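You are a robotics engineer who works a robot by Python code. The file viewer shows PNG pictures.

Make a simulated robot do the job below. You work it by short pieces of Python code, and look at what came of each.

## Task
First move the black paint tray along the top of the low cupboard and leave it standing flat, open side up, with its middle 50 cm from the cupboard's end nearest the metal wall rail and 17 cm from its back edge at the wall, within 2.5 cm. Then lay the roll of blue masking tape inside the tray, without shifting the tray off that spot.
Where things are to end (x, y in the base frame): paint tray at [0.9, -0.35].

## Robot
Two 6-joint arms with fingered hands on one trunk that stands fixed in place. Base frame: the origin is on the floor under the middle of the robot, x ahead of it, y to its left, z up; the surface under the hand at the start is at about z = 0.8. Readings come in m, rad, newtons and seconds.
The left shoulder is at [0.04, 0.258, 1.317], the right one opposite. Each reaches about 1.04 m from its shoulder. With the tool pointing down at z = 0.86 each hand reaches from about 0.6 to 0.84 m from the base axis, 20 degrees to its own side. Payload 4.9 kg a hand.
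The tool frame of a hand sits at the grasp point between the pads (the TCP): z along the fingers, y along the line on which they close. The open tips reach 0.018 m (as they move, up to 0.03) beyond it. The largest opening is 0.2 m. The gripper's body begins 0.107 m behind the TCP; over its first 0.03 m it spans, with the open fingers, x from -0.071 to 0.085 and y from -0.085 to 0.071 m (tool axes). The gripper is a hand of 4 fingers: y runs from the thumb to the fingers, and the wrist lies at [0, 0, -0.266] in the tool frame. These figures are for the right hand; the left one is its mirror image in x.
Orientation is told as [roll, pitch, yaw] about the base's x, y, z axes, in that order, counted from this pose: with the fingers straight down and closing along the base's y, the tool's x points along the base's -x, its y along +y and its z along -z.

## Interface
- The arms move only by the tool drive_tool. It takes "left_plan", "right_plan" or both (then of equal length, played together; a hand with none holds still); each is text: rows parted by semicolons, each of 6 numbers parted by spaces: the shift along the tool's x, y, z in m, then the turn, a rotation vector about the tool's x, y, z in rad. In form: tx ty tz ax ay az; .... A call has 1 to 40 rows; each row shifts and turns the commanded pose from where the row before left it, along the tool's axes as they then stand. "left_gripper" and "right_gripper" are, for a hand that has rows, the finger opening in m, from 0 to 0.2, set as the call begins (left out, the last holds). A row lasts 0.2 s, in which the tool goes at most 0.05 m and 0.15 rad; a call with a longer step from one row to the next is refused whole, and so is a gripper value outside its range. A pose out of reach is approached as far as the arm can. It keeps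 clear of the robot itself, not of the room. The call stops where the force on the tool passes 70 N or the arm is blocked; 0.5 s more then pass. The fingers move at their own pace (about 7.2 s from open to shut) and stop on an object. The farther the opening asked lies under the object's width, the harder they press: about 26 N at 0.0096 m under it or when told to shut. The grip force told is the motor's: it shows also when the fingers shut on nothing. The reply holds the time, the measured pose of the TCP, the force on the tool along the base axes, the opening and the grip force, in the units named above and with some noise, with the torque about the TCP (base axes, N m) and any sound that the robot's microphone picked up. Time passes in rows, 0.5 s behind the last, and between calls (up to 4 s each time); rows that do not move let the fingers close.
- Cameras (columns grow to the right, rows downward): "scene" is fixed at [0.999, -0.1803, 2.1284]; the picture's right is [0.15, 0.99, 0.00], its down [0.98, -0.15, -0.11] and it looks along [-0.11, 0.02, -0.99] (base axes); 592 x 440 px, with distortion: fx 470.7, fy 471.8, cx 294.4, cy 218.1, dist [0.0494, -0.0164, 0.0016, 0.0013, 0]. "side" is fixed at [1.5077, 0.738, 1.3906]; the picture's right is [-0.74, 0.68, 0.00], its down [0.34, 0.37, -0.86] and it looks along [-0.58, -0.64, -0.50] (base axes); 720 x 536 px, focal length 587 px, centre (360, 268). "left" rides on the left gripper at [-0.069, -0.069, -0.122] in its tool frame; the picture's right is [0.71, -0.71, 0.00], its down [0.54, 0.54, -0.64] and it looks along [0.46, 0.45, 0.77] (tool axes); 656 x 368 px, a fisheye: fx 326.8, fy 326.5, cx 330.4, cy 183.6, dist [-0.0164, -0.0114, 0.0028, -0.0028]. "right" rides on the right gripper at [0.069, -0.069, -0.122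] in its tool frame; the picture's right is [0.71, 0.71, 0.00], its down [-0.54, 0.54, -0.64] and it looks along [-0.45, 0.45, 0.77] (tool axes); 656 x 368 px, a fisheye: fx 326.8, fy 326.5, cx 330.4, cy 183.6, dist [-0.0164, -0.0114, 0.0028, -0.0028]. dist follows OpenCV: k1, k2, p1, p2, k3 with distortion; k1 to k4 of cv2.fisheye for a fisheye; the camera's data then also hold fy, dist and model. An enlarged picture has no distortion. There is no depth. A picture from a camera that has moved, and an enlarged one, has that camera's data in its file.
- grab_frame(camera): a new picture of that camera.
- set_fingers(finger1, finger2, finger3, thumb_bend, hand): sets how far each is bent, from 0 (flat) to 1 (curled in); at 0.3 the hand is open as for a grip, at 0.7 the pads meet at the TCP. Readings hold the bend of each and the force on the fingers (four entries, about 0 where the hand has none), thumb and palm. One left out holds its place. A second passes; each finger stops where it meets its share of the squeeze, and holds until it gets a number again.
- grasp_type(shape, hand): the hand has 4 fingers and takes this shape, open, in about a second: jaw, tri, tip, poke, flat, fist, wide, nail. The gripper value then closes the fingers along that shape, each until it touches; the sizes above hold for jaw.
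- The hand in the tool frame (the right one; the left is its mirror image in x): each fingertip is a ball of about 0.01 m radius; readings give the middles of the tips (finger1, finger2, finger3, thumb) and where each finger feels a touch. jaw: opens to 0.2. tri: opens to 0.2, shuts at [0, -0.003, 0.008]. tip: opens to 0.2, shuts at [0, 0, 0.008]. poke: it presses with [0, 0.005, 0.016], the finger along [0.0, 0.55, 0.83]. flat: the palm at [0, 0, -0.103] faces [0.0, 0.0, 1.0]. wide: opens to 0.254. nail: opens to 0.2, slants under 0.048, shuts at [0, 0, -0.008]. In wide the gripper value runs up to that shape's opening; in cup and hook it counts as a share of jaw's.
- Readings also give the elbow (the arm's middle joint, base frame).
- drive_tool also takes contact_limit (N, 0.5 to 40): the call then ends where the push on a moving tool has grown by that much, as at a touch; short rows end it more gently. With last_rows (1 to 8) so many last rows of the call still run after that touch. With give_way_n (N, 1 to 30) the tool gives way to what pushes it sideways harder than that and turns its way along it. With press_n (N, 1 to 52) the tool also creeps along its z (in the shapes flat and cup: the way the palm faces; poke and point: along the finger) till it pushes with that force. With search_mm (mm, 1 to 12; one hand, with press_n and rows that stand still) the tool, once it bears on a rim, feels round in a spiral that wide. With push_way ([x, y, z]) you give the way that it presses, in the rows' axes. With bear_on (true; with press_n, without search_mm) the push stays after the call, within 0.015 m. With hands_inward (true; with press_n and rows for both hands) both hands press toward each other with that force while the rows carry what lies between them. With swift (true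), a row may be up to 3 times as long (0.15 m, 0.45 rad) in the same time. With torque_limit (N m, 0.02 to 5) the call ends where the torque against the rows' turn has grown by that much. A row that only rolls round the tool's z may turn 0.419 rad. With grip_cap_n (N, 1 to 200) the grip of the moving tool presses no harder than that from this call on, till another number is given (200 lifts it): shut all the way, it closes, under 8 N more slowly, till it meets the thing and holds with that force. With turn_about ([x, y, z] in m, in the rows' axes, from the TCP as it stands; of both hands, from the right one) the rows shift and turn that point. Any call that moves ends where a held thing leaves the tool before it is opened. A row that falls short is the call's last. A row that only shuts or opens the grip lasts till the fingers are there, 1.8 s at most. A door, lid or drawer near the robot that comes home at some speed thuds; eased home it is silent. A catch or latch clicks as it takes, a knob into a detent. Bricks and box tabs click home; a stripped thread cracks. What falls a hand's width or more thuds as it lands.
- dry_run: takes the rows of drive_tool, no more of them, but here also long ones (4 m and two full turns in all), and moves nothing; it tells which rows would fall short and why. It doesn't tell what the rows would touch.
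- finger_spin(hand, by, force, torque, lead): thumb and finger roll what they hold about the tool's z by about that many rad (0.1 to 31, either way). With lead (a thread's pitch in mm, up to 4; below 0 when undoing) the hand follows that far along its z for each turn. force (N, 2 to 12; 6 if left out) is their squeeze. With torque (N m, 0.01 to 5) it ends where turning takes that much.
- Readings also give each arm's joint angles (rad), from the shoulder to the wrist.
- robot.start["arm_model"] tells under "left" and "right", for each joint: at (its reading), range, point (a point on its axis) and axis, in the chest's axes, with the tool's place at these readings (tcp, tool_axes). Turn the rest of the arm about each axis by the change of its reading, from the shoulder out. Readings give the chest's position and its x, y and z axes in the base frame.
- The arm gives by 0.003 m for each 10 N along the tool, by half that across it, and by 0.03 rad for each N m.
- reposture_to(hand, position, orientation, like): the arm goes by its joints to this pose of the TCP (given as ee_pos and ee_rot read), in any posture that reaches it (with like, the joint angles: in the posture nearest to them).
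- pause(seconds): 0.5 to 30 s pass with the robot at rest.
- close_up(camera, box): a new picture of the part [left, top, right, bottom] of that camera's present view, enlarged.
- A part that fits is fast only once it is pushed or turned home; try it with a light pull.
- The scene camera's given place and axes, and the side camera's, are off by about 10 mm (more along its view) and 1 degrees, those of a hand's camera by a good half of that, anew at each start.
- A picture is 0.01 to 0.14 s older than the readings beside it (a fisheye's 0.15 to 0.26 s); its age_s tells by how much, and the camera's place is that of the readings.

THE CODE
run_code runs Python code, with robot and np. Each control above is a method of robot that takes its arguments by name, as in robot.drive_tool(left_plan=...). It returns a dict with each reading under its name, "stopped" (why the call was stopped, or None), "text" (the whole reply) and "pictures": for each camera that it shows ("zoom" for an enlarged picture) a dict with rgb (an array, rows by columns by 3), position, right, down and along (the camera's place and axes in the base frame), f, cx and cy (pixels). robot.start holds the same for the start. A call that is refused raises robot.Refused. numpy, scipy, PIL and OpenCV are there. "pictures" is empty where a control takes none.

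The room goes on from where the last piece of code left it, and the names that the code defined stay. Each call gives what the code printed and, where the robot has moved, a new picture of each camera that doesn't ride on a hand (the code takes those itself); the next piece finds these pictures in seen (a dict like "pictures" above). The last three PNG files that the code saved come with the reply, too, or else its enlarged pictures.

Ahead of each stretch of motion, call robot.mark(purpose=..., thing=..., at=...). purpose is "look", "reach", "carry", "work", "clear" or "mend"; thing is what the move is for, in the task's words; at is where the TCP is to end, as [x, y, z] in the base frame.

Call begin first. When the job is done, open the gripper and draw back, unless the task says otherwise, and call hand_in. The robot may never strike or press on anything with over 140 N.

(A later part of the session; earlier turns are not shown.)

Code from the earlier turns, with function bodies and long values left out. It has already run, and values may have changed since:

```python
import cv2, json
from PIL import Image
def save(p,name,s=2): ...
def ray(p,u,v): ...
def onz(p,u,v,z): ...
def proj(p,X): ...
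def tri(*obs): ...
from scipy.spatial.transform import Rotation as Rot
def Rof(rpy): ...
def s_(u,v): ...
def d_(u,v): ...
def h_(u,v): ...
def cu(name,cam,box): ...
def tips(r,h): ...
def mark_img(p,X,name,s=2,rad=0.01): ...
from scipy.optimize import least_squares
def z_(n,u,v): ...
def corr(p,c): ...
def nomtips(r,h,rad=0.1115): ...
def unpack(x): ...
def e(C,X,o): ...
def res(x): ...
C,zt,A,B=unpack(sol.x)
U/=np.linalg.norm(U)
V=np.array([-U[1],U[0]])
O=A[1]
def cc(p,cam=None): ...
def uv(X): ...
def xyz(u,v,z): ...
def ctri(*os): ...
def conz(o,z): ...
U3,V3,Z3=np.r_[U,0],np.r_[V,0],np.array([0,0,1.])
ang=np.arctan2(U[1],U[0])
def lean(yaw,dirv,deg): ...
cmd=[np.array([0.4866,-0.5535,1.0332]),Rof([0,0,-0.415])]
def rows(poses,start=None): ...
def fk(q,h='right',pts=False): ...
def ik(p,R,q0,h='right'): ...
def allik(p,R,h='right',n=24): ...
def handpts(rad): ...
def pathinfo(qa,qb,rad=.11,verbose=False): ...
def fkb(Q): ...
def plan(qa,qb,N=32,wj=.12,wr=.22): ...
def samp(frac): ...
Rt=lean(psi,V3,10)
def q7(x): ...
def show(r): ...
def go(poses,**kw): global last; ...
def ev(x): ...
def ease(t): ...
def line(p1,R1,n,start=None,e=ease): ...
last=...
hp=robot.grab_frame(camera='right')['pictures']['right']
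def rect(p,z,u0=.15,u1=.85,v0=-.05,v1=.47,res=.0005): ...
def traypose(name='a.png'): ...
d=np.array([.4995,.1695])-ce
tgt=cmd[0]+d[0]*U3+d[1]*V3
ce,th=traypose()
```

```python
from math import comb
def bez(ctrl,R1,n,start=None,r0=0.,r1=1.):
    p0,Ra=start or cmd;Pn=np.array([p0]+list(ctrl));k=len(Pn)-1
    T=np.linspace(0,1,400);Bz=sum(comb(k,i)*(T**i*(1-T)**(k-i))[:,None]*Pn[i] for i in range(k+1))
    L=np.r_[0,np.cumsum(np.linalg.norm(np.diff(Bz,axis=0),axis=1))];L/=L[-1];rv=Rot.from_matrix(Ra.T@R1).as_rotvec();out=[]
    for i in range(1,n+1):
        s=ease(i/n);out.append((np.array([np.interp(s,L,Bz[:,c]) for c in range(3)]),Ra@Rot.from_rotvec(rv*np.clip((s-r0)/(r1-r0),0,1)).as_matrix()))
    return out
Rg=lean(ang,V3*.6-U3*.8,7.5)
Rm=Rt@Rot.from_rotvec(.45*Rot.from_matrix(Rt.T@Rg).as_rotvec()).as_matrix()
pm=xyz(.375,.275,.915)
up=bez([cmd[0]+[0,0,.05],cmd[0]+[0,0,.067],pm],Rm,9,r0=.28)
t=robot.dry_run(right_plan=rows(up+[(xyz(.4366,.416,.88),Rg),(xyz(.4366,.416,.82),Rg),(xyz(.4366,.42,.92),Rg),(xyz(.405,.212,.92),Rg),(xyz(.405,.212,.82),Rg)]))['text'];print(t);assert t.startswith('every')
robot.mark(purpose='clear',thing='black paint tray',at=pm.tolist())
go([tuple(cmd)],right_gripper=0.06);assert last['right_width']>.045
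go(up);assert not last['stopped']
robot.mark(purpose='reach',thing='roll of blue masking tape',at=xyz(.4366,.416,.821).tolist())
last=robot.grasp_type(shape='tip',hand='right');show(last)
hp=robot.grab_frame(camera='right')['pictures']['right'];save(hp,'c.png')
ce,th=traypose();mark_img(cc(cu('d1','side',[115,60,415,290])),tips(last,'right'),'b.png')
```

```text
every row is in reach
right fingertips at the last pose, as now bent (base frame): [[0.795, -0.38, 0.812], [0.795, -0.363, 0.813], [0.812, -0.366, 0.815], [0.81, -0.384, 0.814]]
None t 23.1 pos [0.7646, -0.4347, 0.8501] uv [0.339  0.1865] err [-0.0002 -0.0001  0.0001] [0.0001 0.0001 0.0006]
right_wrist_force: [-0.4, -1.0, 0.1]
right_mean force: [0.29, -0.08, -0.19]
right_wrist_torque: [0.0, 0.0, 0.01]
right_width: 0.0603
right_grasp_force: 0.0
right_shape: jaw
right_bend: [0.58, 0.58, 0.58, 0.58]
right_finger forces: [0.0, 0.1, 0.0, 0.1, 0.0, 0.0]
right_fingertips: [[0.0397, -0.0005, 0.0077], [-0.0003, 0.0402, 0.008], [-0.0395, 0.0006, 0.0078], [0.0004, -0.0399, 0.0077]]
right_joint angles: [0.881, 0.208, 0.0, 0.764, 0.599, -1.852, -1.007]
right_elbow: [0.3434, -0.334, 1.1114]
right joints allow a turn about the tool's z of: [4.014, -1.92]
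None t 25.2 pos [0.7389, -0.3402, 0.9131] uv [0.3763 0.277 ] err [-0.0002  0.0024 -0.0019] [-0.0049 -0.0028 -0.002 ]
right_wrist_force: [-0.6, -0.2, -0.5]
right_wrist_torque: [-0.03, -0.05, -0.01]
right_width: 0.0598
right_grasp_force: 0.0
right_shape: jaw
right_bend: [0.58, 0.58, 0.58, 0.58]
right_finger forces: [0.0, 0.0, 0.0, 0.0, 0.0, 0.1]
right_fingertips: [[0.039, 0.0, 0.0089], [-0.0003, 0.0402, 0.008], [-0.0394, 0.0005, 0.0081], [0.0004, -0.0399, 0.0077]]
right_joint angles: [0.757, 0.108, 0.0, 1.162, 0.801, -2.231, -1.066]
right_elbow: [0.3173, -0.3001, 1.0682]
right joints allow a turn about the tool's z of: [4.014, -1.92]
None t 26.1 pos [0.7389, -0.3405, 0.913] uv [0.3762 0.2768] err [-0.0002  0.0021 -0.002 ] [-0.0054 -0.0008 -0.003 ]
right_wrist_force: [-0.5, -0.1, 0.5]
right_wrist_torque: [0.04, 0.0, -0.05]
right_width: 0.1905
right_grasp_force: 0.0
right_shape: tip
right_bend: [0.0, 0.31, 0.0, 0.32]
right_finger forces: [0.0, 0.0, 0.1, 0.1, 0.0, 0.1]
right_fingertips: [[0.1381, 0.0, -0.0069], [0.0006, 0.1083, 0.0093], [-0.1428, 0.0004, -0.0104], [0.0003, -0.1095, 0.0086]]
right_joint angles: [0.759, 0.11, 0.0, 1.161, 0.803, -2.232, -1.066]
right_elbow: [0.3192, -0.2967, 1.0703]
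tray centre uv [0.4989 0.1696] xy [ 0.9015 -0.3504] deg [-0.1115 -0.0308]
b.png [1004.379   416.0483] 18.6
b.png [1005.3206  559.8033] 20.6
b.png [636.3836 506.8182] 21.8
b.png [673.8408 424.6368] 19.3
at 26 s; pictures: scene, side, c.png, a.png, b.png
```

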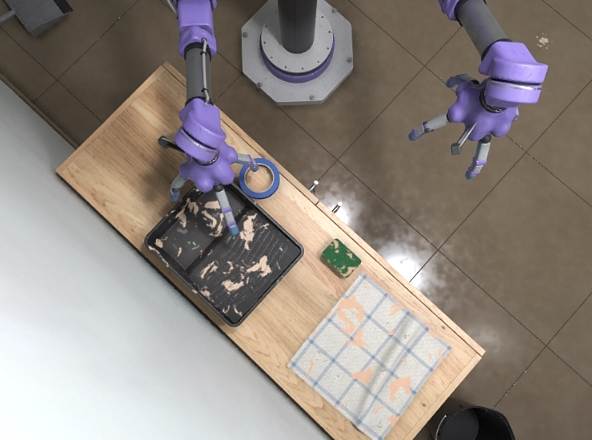

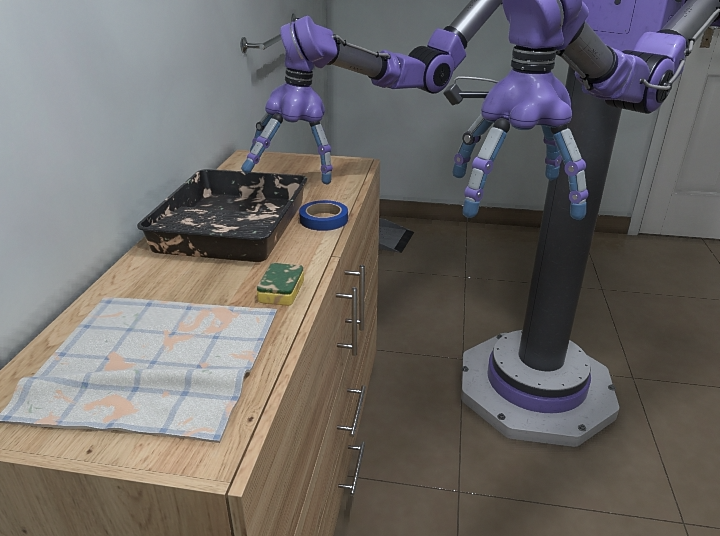

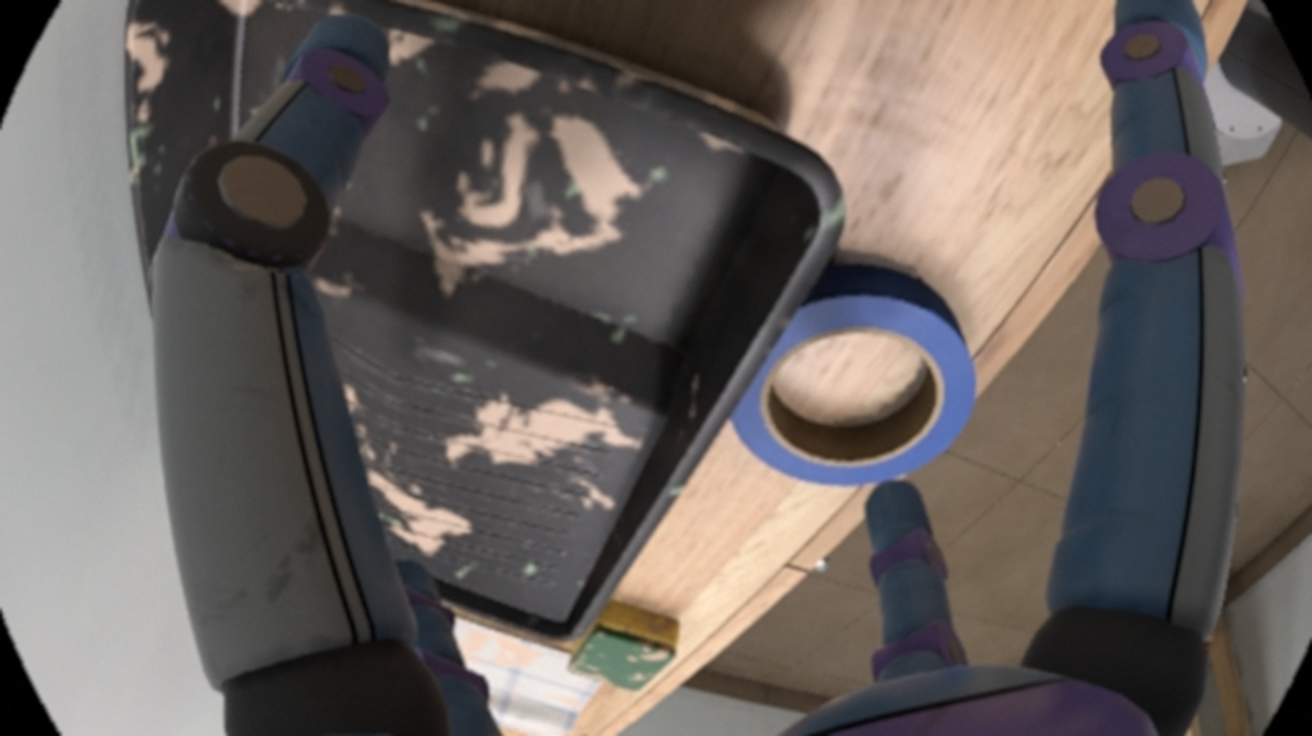

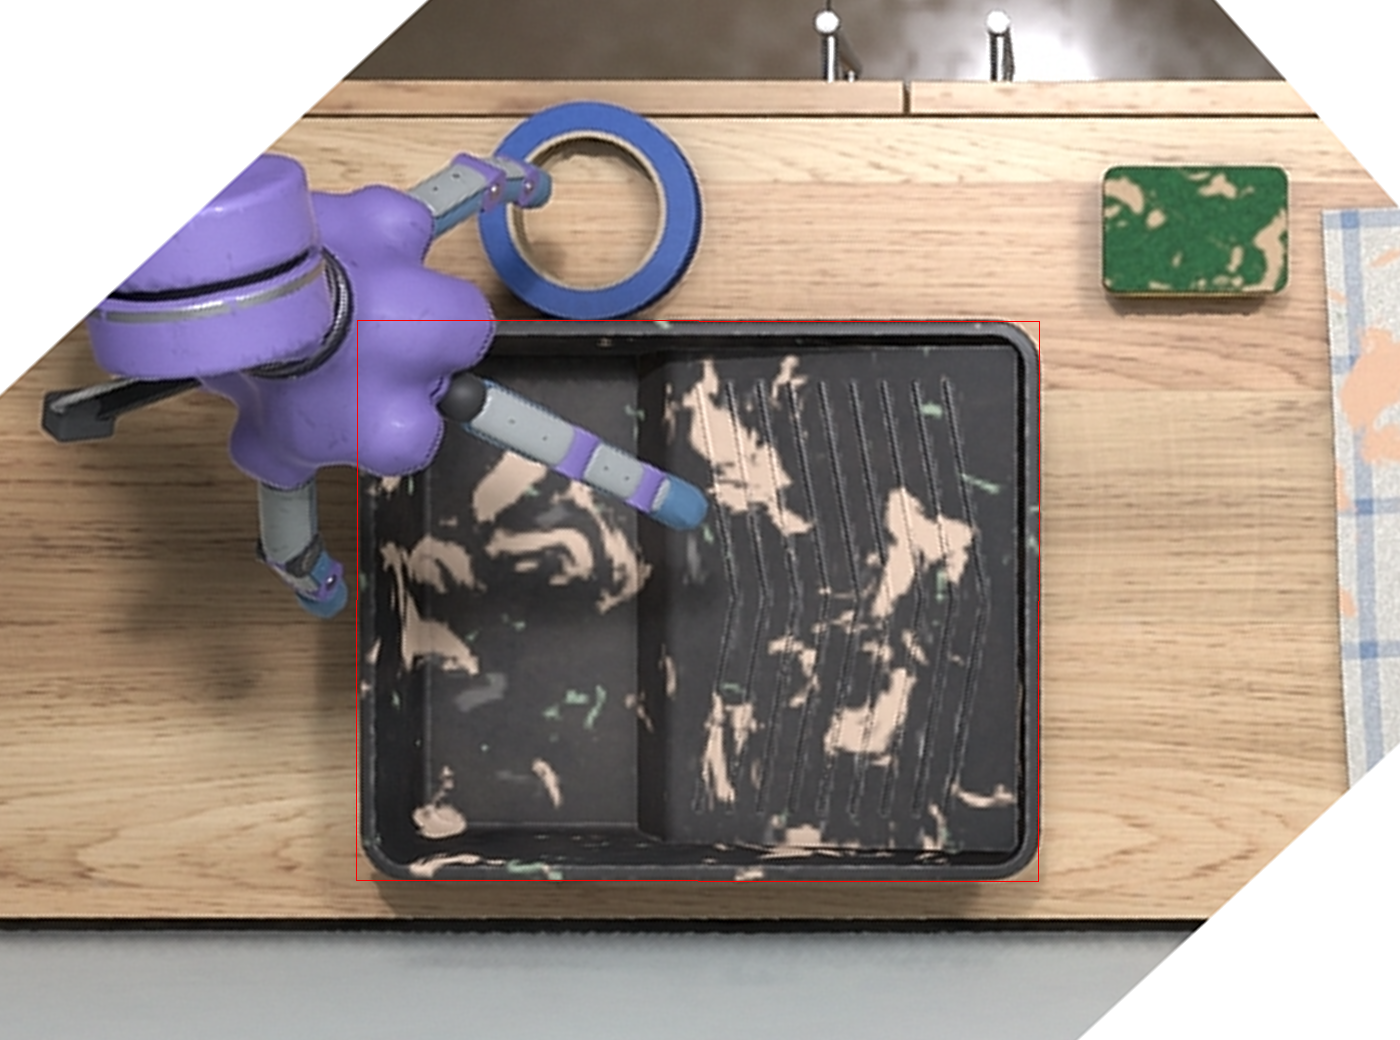

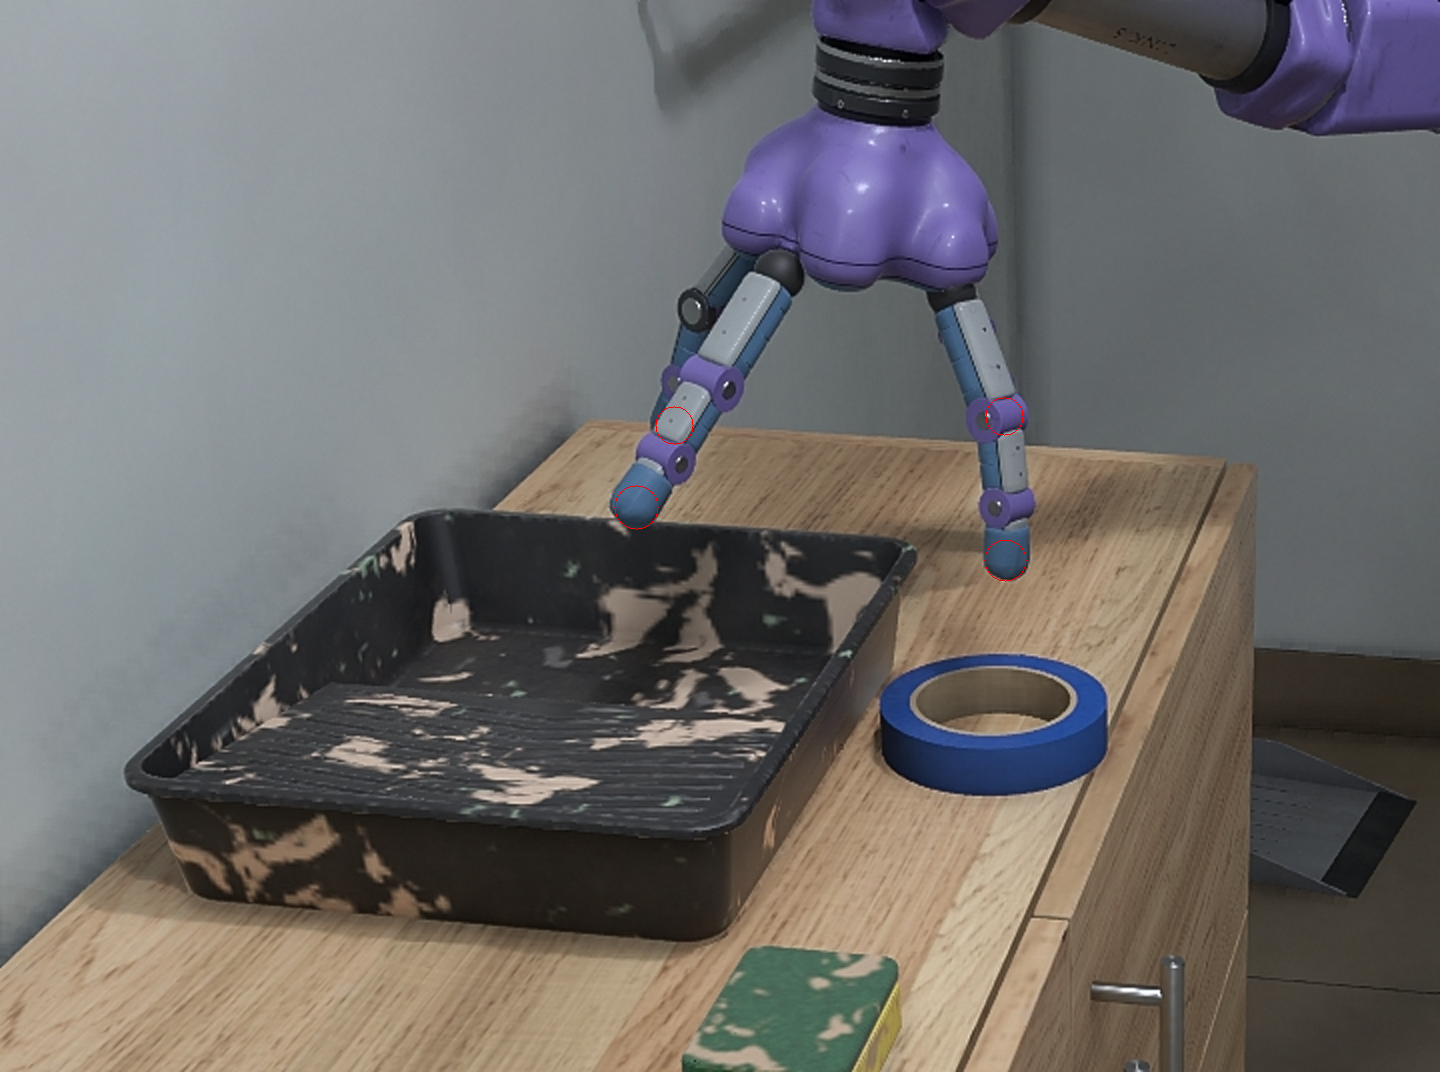

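```python
zs=cc(cu('s3','scene',[140,150,320,330]));zd=cc(cu('d3','side',[130,160,360,270]))
hp2=robot.grab_frame(camera='right');print(hp2['text'][:300]);hp=hp2['pictures']['right']
def samp_img(p,X):
    q=proj(p,X.reshape(-1,3)).reshape(X.shape[:2]+(2,)).astype('f4')
    return cv2.GaussianBlur(cv2.remap(p['rgb'],q[...,0],q[...,1],cv2.INTER_LINEAR)[...,0].astype('f4'),(0,0),1.5)
def ncc(a,b): a=a-a.mean();b=b-b.mean();return (a*b).sum()/np.sqrt((a*a).sum()*(b*b).sum())
uu,vv=np.meshgrid(np.arange(.485,.62,.001),np.arange(.07,.25,.001));out=[]
for z0 in np.arange(.82,.855,.001):
    for sl in np.arange(.05,.25,.02):
        X=np.dstack([O[0]+uu*U[0]+vv*V[0],O[1]+uu*U[1]+vv*V[1],z0+sl*(uu-.55)])
        out.append((ncc(samp_img(zs,X),samp_img(zd,X)),z0,sl))
print(np.array(sorted(out)[-4:]))
hh=lambda u,v,z:uv(onz(hp,(u+.5)/2-.5,(v+.5)/2-.5,z))
pts=np.array([hh(*a,.823) for a in [(975,385),(850,295),(850,484),(735,430),(935,320),(940,455),(780,470)]])
print('tape by hand cam',least_squares(lambda c:np.linalg.norm(pts-c[:2],axis=1)-c[2],[.43,.37,.056]).x)
print('step foot',hh(672,345,.801),hh(400,238,.801),'top',hh(660,412,.825),hh(400,328,.825))
im,us,vs=rect(zs,.801,.31,.69,.02,.45,.0004);Image.fromarray(im).save('a.png')
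im,us,vs=rect(zd,.801,.31,.69,.02,.45,.0004);Image.fromarray(np.clip(im*1.8,0,255).astype('u1')).save('b.png')
```

```text
taken
[[0.8919 0.838  0.15  ]
 [0.8993 0.838  0.13  ]
 [0.9576 0.837  0.13  ]
 [0.961  0.837  0.15  ]]
tape by hand cam [0.4351 0.3732 0.0547]
step foot [0.4596 0.2946] [0.4583 0.1583] top [0.4786 0.2998] [0.4889 0.1739]
at 26 s; pictures: a.png, b.png
```

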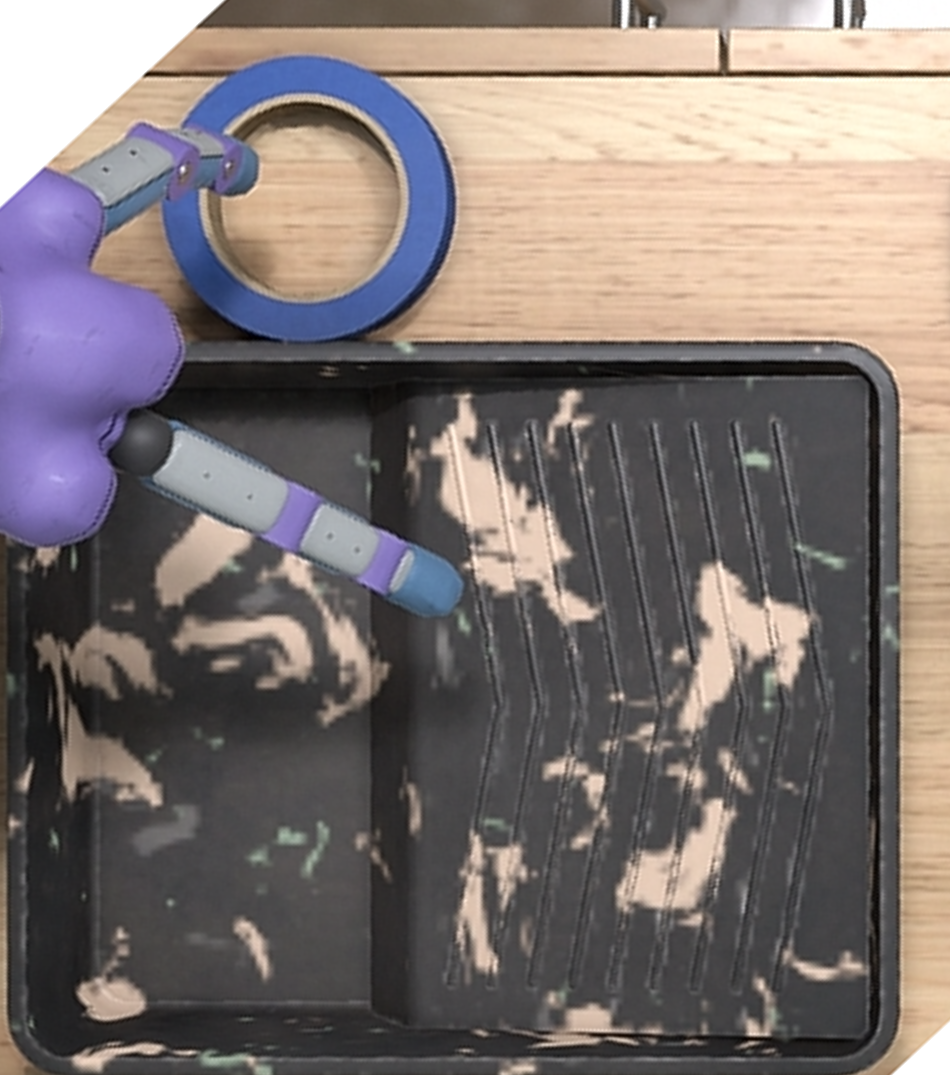

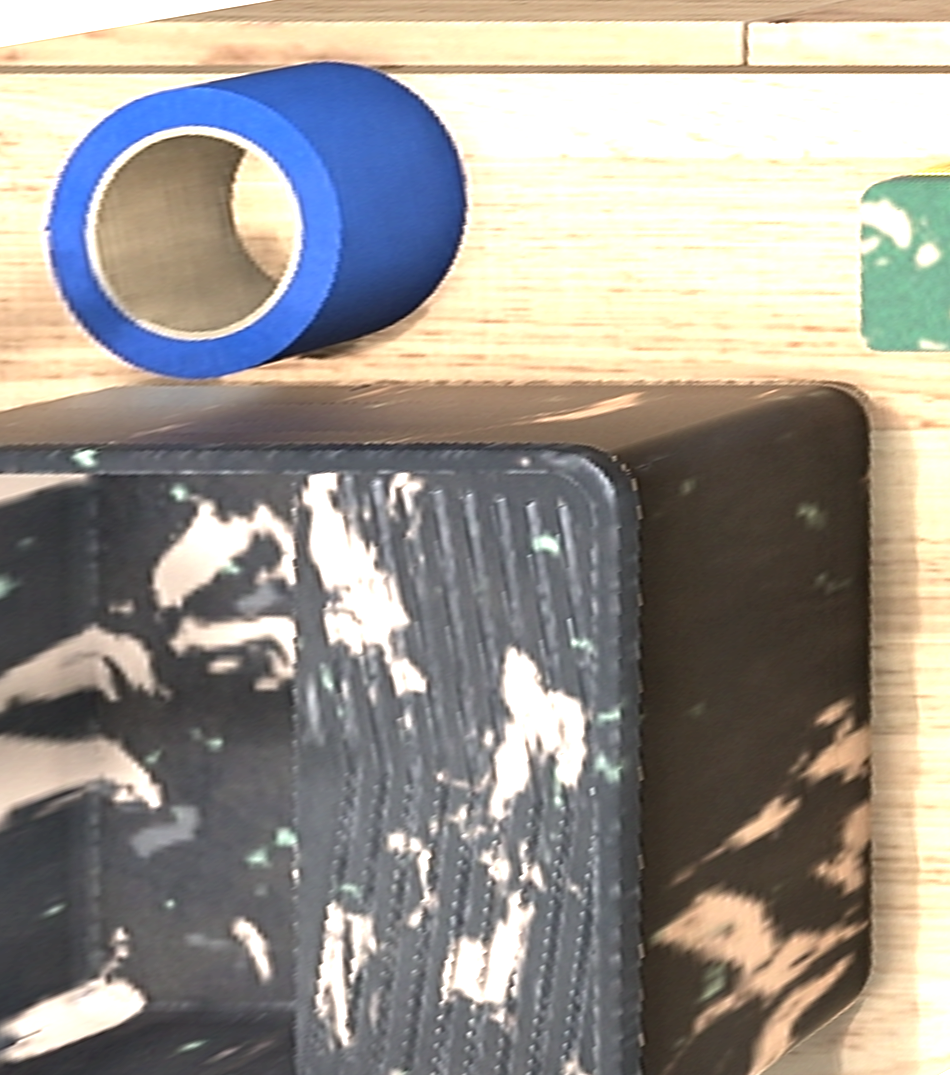

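```python
Rg=lean(ang,V3*3-U3*7,np.hypot(3,7))
def tcp(u,v,z): return xyz(u,v,z)-.008*Rg[:,2]
pgr=tcp(.4363,.4165,.8135);pab=pgr+[0,0,.04]
seg=bez([xyz(.42,.385,.915),pab+[0,0,.06],pab],Rg,14,r1=.8)
t=robot.dry_run(right_plan=rows(seg+[(pgr,Rg),(tcp(.4366,.425,.91),Rg),(tcp(.404,.212,.91),Rg),(tcp(.404,.212,.812),Rg)]))['text'];print(t);assert t.startswith('every')
robot.mark(purpose='reach',thing='roll of blue masking tape',at=pgr.tolist())
go(seg,right_gripper=0.042)
print([np.r_[uv(a),a[2]] for a in tips(last,'right')])
hp=robot.grab_frame(camera='right')['pictures']['right'];save(hp,'c.png')
mark_img(cc(cu('d1','side',[235,120,415,260])),tips(last,'right'),'b.png')
```

```text
every row is in reach
right fingertips at the last pose, as now bent (base frame): [[0.689, -0.46, 0.811], [0.734, -0.288, 0.806], [0.91, -0.288, 0.848], [0.868, -0.463, 0.818]]
None t 29.5 pos [0.6999, -0.1935, 0.8626] uv [0.4351 0.417 ] err [-0.0002 -0.0001  0.0012] [-0.0026  0.0044 -0.0053]
right_wrist_force: [0.3, 0.2, 0.8]
right_wrist_torque: [-0.01, 0.02, 0.0]
right_width: 0.0417
right_grasp_force: 0.0
right_shape: tip
right_bend: [0.0, 0.62, 0.0, 0.62]
right_finger forces: [0.1, 0.0, 0.0, 0.0, 0.0, 0.0]
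right_fingertips: [[0.147, 0.0001, -0.0135], [0.0, 0.0309, 0.0077], [-0.1438, 0.0003, -0.0117], [0.0001, -0.0304, 0.0093]]
right_joint angles: [0.611, -0.108, 0.0, 1.279, 0.712, -2.203, -1.407]
right_elbow: [0.2777, -0.2172, 1.0349]
right joints allow a turn about the tool's z of: [4.363, -1.571]
[array([0.2875, 0.4181, 0.8588]), array([0.4362, 0.4474, 0.8534]), array([0.5765, 0.4176, 0.891 ]), array([0.4358, 0.3861, 0.8549])]
b.png [958.5136 412.9955] 31.0
b.png [968.7788 617.6562] 34.0
b.png [766.6828 688.3763] 37.8
b.png [765.0354 597.201 ] 33.8
at 29 s; pictures: scene, side, c.png, b.png
```

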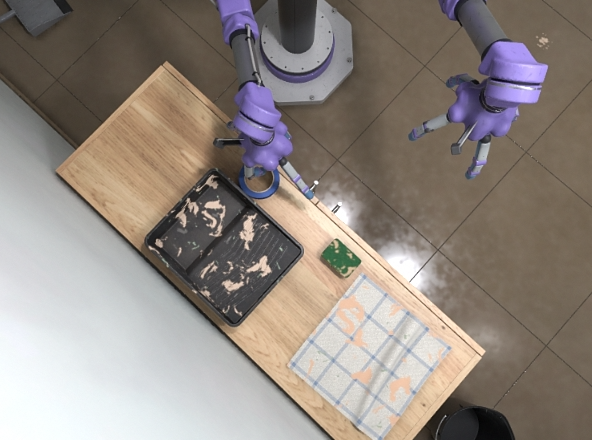

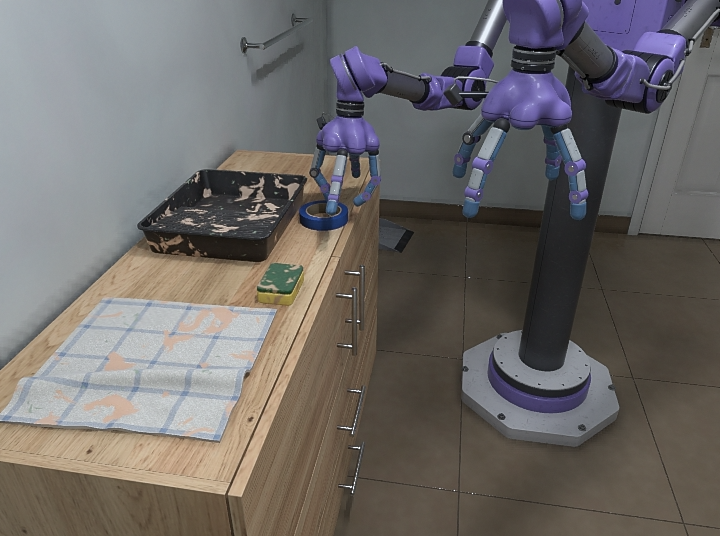

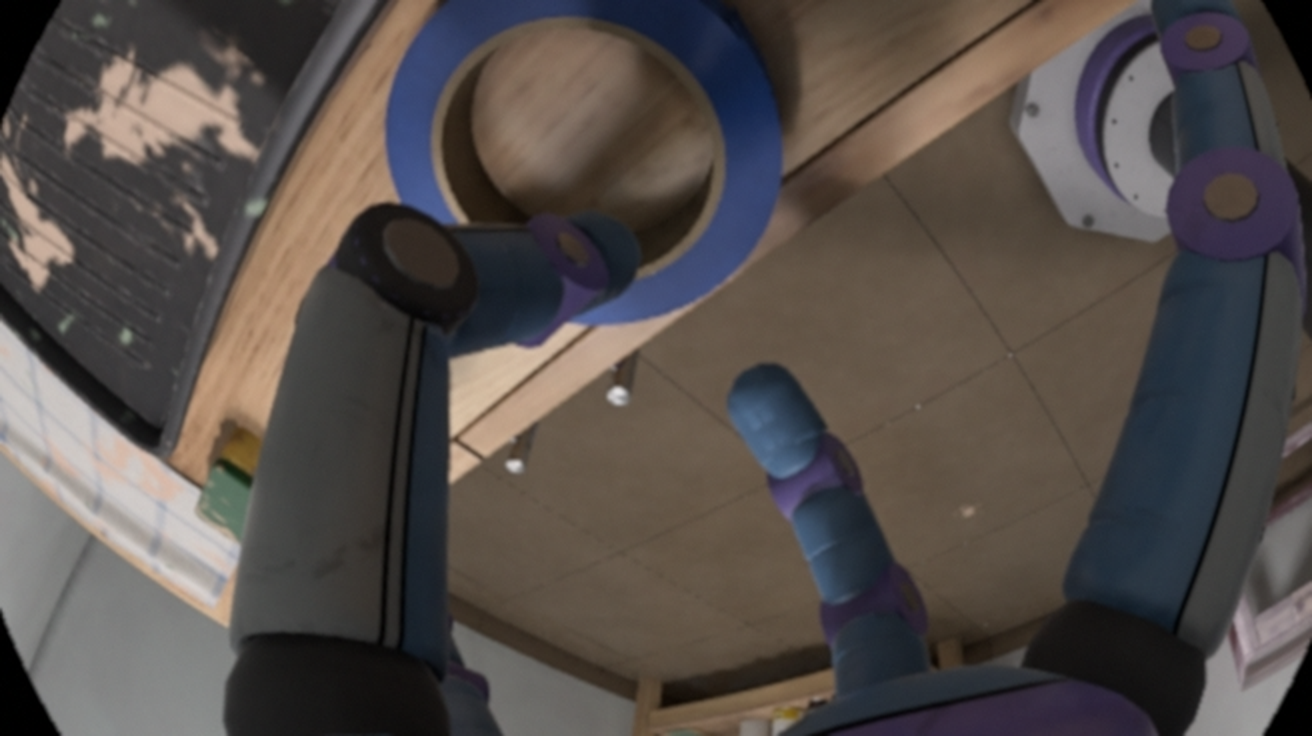

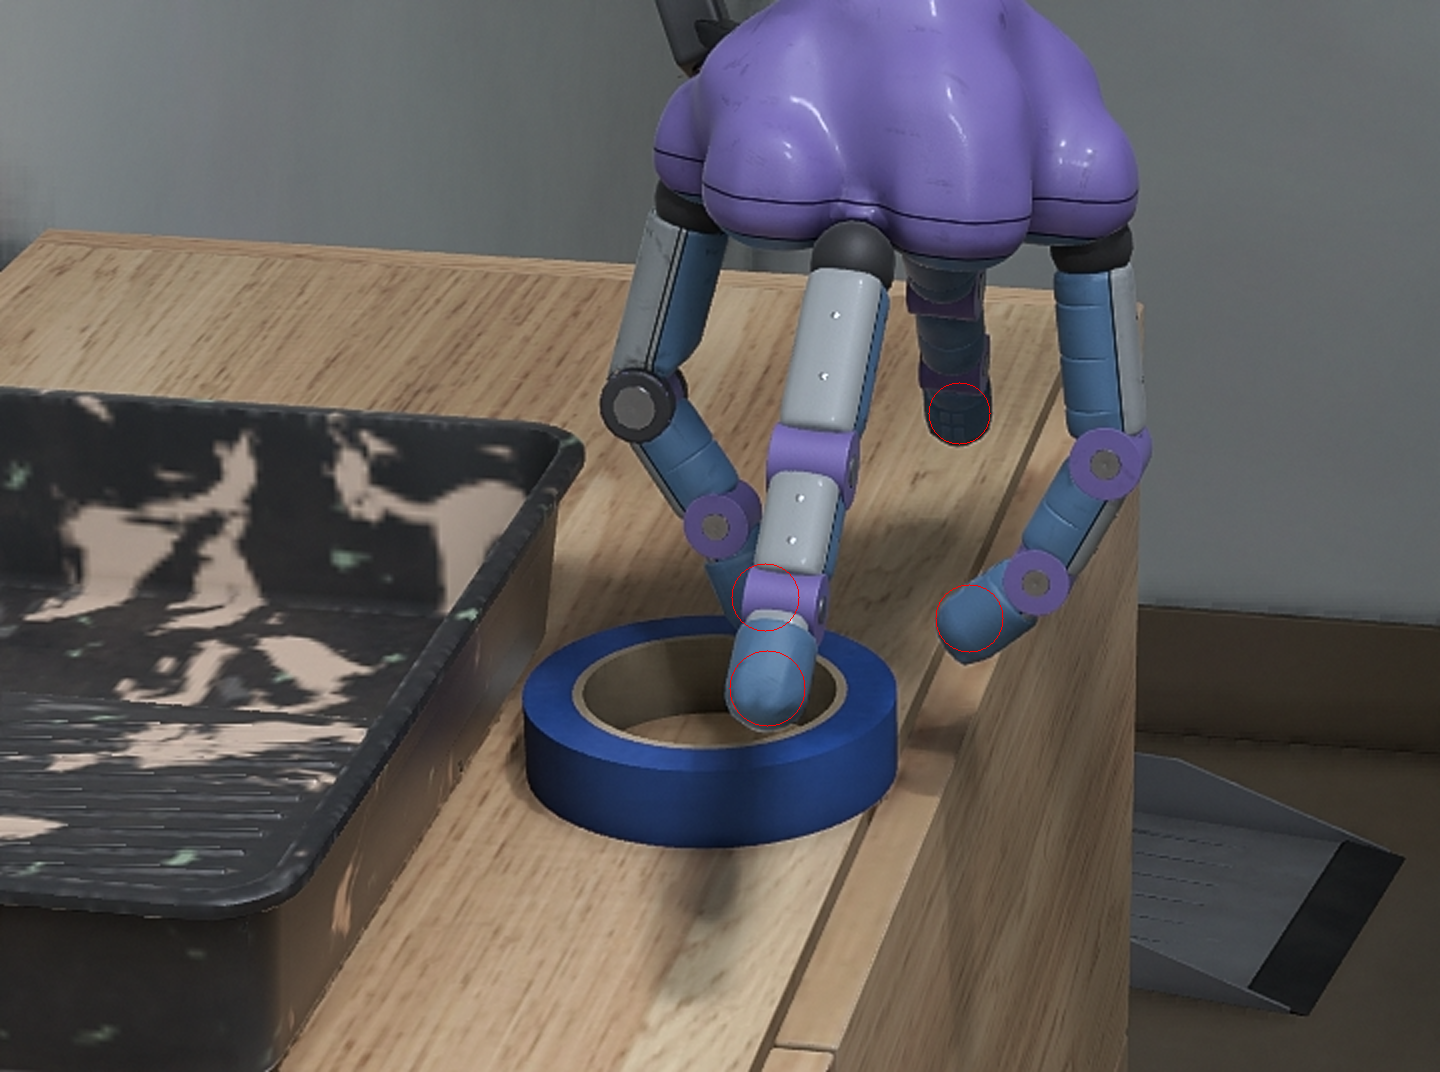

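```python
pts=np.array([hh(*a,.824) for a in [(782,160),(386,120),(615,323),(720,285),(745,45),(402,203),(425,20)]])
c=least_squares(lambda c:np.linalg.norm(pts-c[:2],axis=1)-c[2],[.43,.37,.056]).x;print('tape by hand cam',c)
assert np.linalg.norm(c[:2]-[.4363,.3695])<.006
go(line(pgr,Rg,6),contact_limit=5);assert not last['stopped']
go([tuple(cmd)],right_gripper=0.0,grip_cap_n=16)
hp=robot.grab_frame(camera='right')['pictures']['right'];save(hp,'c.png')
mark_img(cc(cu('d1','side',[235,120,415,260])),tips(last,'right'),'b.png')
```

```text
tape by hand cam [0.4311 0.3745 0.0544]
Traceback (most recent call last):
  File "code24", line 4, in <module>
    assert np.linalg.norm(c[:2]-[.4363,.3695])<.006
           ^^^^^^^^^^^^^^^^^^^^^^^^^^^^^^^^^^^^^^^^
AssertionError
at 29 s; pictures: none, as the robot has not moved
```

```python
T=tips(last,'right')
obs=[(B[4],(516,466)),(B[5],(618,395)),(B[7],(1088,220)),(B[8],(1033,108)),(T[1],(766,400)),(T[3],(596,257)),(np.r_[A[3],zt],(485,459)),(B[9]+.1095*U3+.0356*V3,(257,205))]
def rs(c): return np.r_[c/[.005,.005,.007,.008,.008,.008],np.concatenate([((proj(corr(hp,c),X)[0]+.5)*2-.5-o)/3 for X,o in obs])]
s=least_squares(rs,np.zeros(6));C['right']=s.x;print(s.x,s.fun.round(1))
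hh=lambda u,v,z:uv(onz(cc(hp,'right'),(u+.5)/2-.5,(v+.5)/2-.5,z))
pts=np.array([hh(*a,.824) for a in [(782,160),(386,120),(615,323),(720,285),(745,45),(402,203),(425,20)]])
c=least_squares(lambda c:np.linalg.norm(pts-c[:2],axis=1)-c[2],[.43,.37,.056]).x;print('tape by hand cam',c)
```

```text
[-0.0065  0.0201 -0.0164  0.104   0.0151 -0.0613] [ -1.3   4.   -2.3  13.    1.9  -7.7  -3.5   7.4  -2.2   8.8 -17.5 -11.3
  23.9 -16.6  -7.2   2.5   1.2   1.3  -3.9   4.5  11.4  -8.8]
tape by hand cam [0.4346 0.3609 0.0611]
at 29 s; pictures: none, as the robot has not moved
```

```python
for X,o in obs: print(o,(proj(hp,X)[0]+.5)*2-.5)
print((proj(hp,B[6])[0]+.5)*2-.5)
obs[2]=(B[6],(1088,220));obs[3]=(B[7],(1033,108))
s=least_squares(rs,np.zeros(6));C['right']=s.x;print(s.x,s.fun.round(1))
pts=np.array([hh(*a,.824) for a in [(782,160),(386,120),(615,323),(720,285),(745,45),(402,203),(425,20)]])
c=least_squares(lambda c:np.linalg.norm(pts-c[:2],axis=1)-c[2],[.43,.37,.056]).x;print('tape by hand cam',c)
```

```text
(516, 466) [505.7226 466.6403]
(618, 395) [607.74   396.1967]
(1088, 220) [1038.663   111.1555]
(1033, 108) [1104.2872  -19.0809]
(766, 400) [739.0938 406.133 ]
(596, 257) [564.4102 263.4756]
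(485, 459) [467.7028 461.4724]
(257, 205) [224.1146 201.6094]
[1094.2627  223.3097]
[-0.0086  0.0016 -0.0058  0.0013  0.0075  0.0109] [-1.7  0.3 -0.8  0.2  0.9  1.4  0.6 -0.2  1.  -0.4  0.5 -0.1  0.2  0.4
 -1.2 -0.5  0.5  1.5 -0.4  0.3 -0.7 -1.1]
tape by hand cam [0.4361 0.3691 0.0563]
at 29 s; pictures: none, as the robot has not moved
```

```python
robot.mark(purpose='reach',thing='roll of blue masking tape',at=pgr.tolist())
go(line(pgr,Rg,6),contact_limit=5);assert not last['stopped']
go([tuple(cmd)],right_gripper=0.0,grip_cap_n=16)
hp=robot.grab_frame(camera='right')['pictures']['right'];save(hp,'c.png')
mark_img(cc(cu('d1','side',[235,120,415,260])),tips(last,'right'),'b.png')
```

```text
None t 31.6 pos [0.7016, -0.1936, 0.8209] uv [0.4364 0.4159] err [ 0.0015 -0.0002 -0.0005] [-0.0026  0.0044 -0.0053]
right_wrist_force: [-0.7, 0.3, 0.2]
right_wrist_torque: [-0.02, 0.02, -0.02]
right_width: 0.0417
right_grasp_force: 0.0
right_shape: tip
right_bend: [0.0, 0.62, 0.0, 0.62]
right_finger forces: [0.0, 0.1, 0.0, 0.0, 0.0, 0.0]
right_fingertips: [[0.1437, 0.0002, -0.0107], [0.0, 0.0309, 0.0077], [-0.1438, 0.0003, -0.0117], [0.0001, -0.0304, 0.0093]]
right_joint angles: [0.588, -0.103, 0.0, 1.21, 0.634, -2.061, -1.487]
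right_elbow: [0.2736, -0.2199, 1.0204]
right joints allow a turn about the tool's z of: [4.363, -1.396]
None t 33.5 pos [0.7014, -0.1938, 0.8212] uv [0.4361 0.4158] err [ 0.0013 -0.0004 -0.0002] [-0.0009  0.007  -0.004 ]
right_wrist_force: [-0.4, -0.2, 0.6]
right_mean force: [0.07, -0.15, -0.06]
right_wrist_torque: [-0.09, 0.16, -0.03]
right_width: 0.0119
right_grasp_force: 15.6
right_shape: tip
right_bend: [0.14, 0.67, 0.16, 0.68]
right_finger forces: [1.3, 15.1, 0.0, 0.0, 15.4, 0.0]
right_fingertips: [[0.1326, 0.0003, -0.0018], [-0.0011, 0.0169, 0.0086], [-0.1301, -0.0007, -0.0012], [-0.0002, -0.013, 0.0075]]
right_touch: [[0.1342, -0.0002, 0.0062], [-0.0022, 0.0105, 0.0074], -, [-0.0002, -0.0073, 0.0068]]
right_joint angles: [0.59, -0.103, 0.0, 1.208, 0.634, -2.065, -1.485]
right_elbow: [0.2761, -0.2177, 1.025]
right joints allow a turn about the tool's z of: [4.363, -1.396]
b.png [944.0524 579.7245] 30.7
b.png [917.2163 744.4766] 33.5
b.png [770.1237 850.1422] 36.7
b.png [820.1436 727.7495] 33.4
at 34 s; pictures: scene, side, c.png, b.png
```

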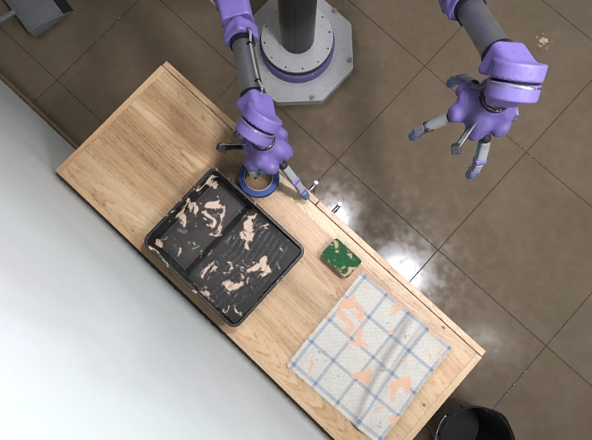

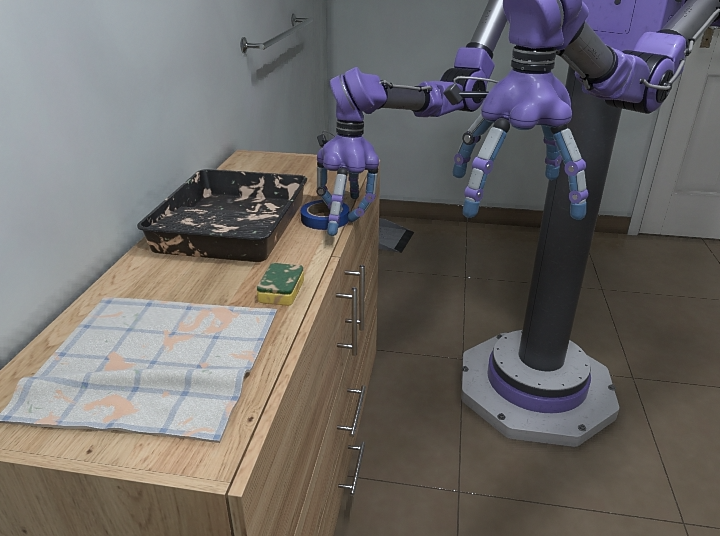

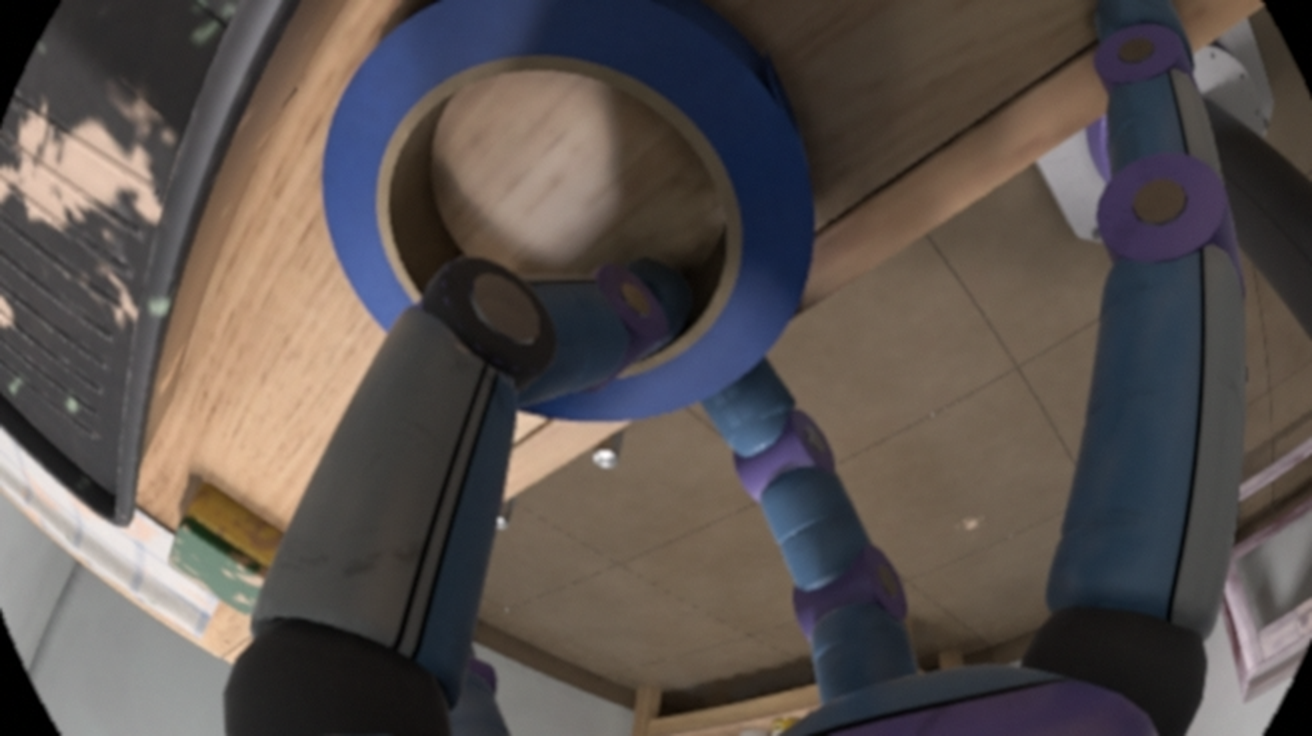

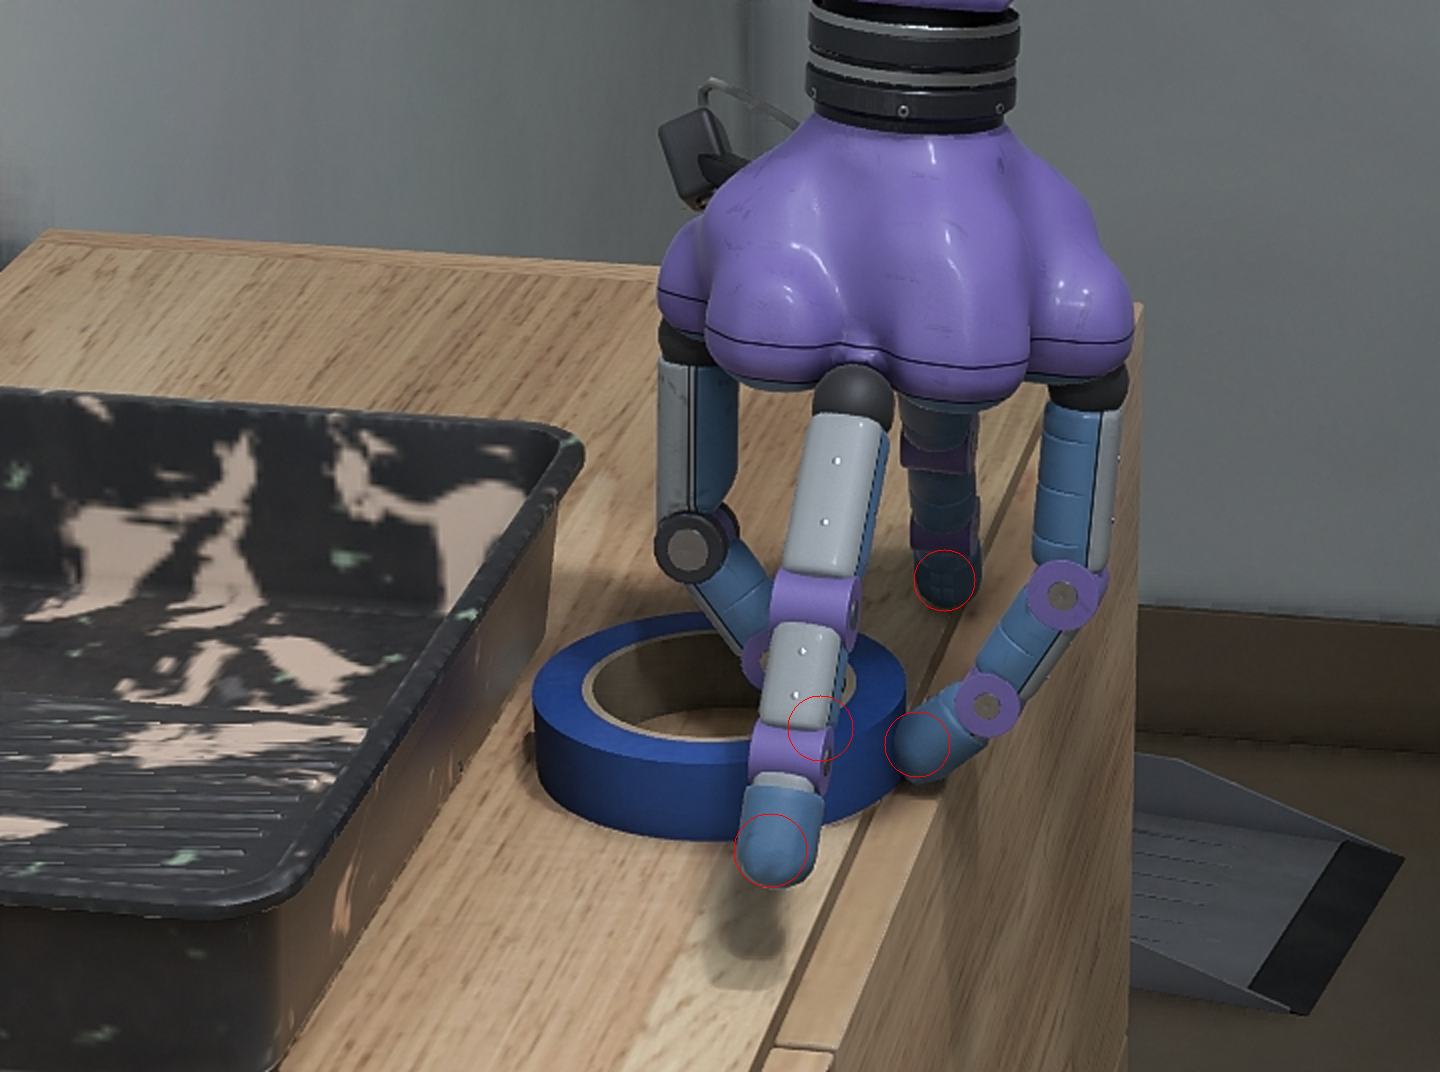

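```python
last=robot.set_fingers(finger1=0,finger3=0,hand='right');show(last)
print([np.r_[uv(a),a[2]] for a in tips(last,'right')])
hp=robot.grab_frame(camera='right')['pictures']['right'];save(hp,'c.png')
mark_img(cc(cu('d1','side',[235,120,415,260])),tips(last,'right'),'b.png')
```

```text
None t 34.5 pos [0.7016, -0.1934, 0.8209] uv [0.4365 0.416 ] err [ 0.0015  0.     -0.0005] [-0.0012  0.0042 -0.0052]
right_wrist_force: [0.1, -0.4, -0.1]
right_mean force: [-0.02, 0.0, 0.19]
right_wrist_torque: [0.02, 0.0, 0.0]
right_width: 0.1255
right_grasp_force: 15.1
right_shape: fingers
right_bend: [0.0, 0.67, 0.13, 0.68]
right_finger forces: [0.0, 14.9, 0.0, 0.0, 15.5, 0.1]
right_fingertips: [[0.1382, -0.0004, -0.0067], [-0.0011, 0.0169, 0.0086], [-0.1349, -0.0001, -0.0059], [-0.0002, -0.013, 0.0075]]
right_touch: [-, [-0.0021, 0.0098, 0.0073], -, [0.0001, -0.0077, 0.0069]]
right_joint angles: [0.588, -0.103, 0.0, 1.21, 0.634, -2.061, -1.487]
right_elbow: [0.2731, -0.2173, 1.0266]
[array([0.2985, 0.4163, 0.8113]), array([0.4387, 0.4325, 0.8116]), array([0.5698, 0.4159, 0.8426]), array([0.4375, 0.4027, 0.8141])]
b.png [946.8308 562.4529] 30.7
b.png [917.5215 746.1394] 33.5
b.png [769.455  840.8015] 36.9
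b.png [820.4771 729.1755] 33.4
at 34 s; pictures: scene, side, c.png, b.png
```

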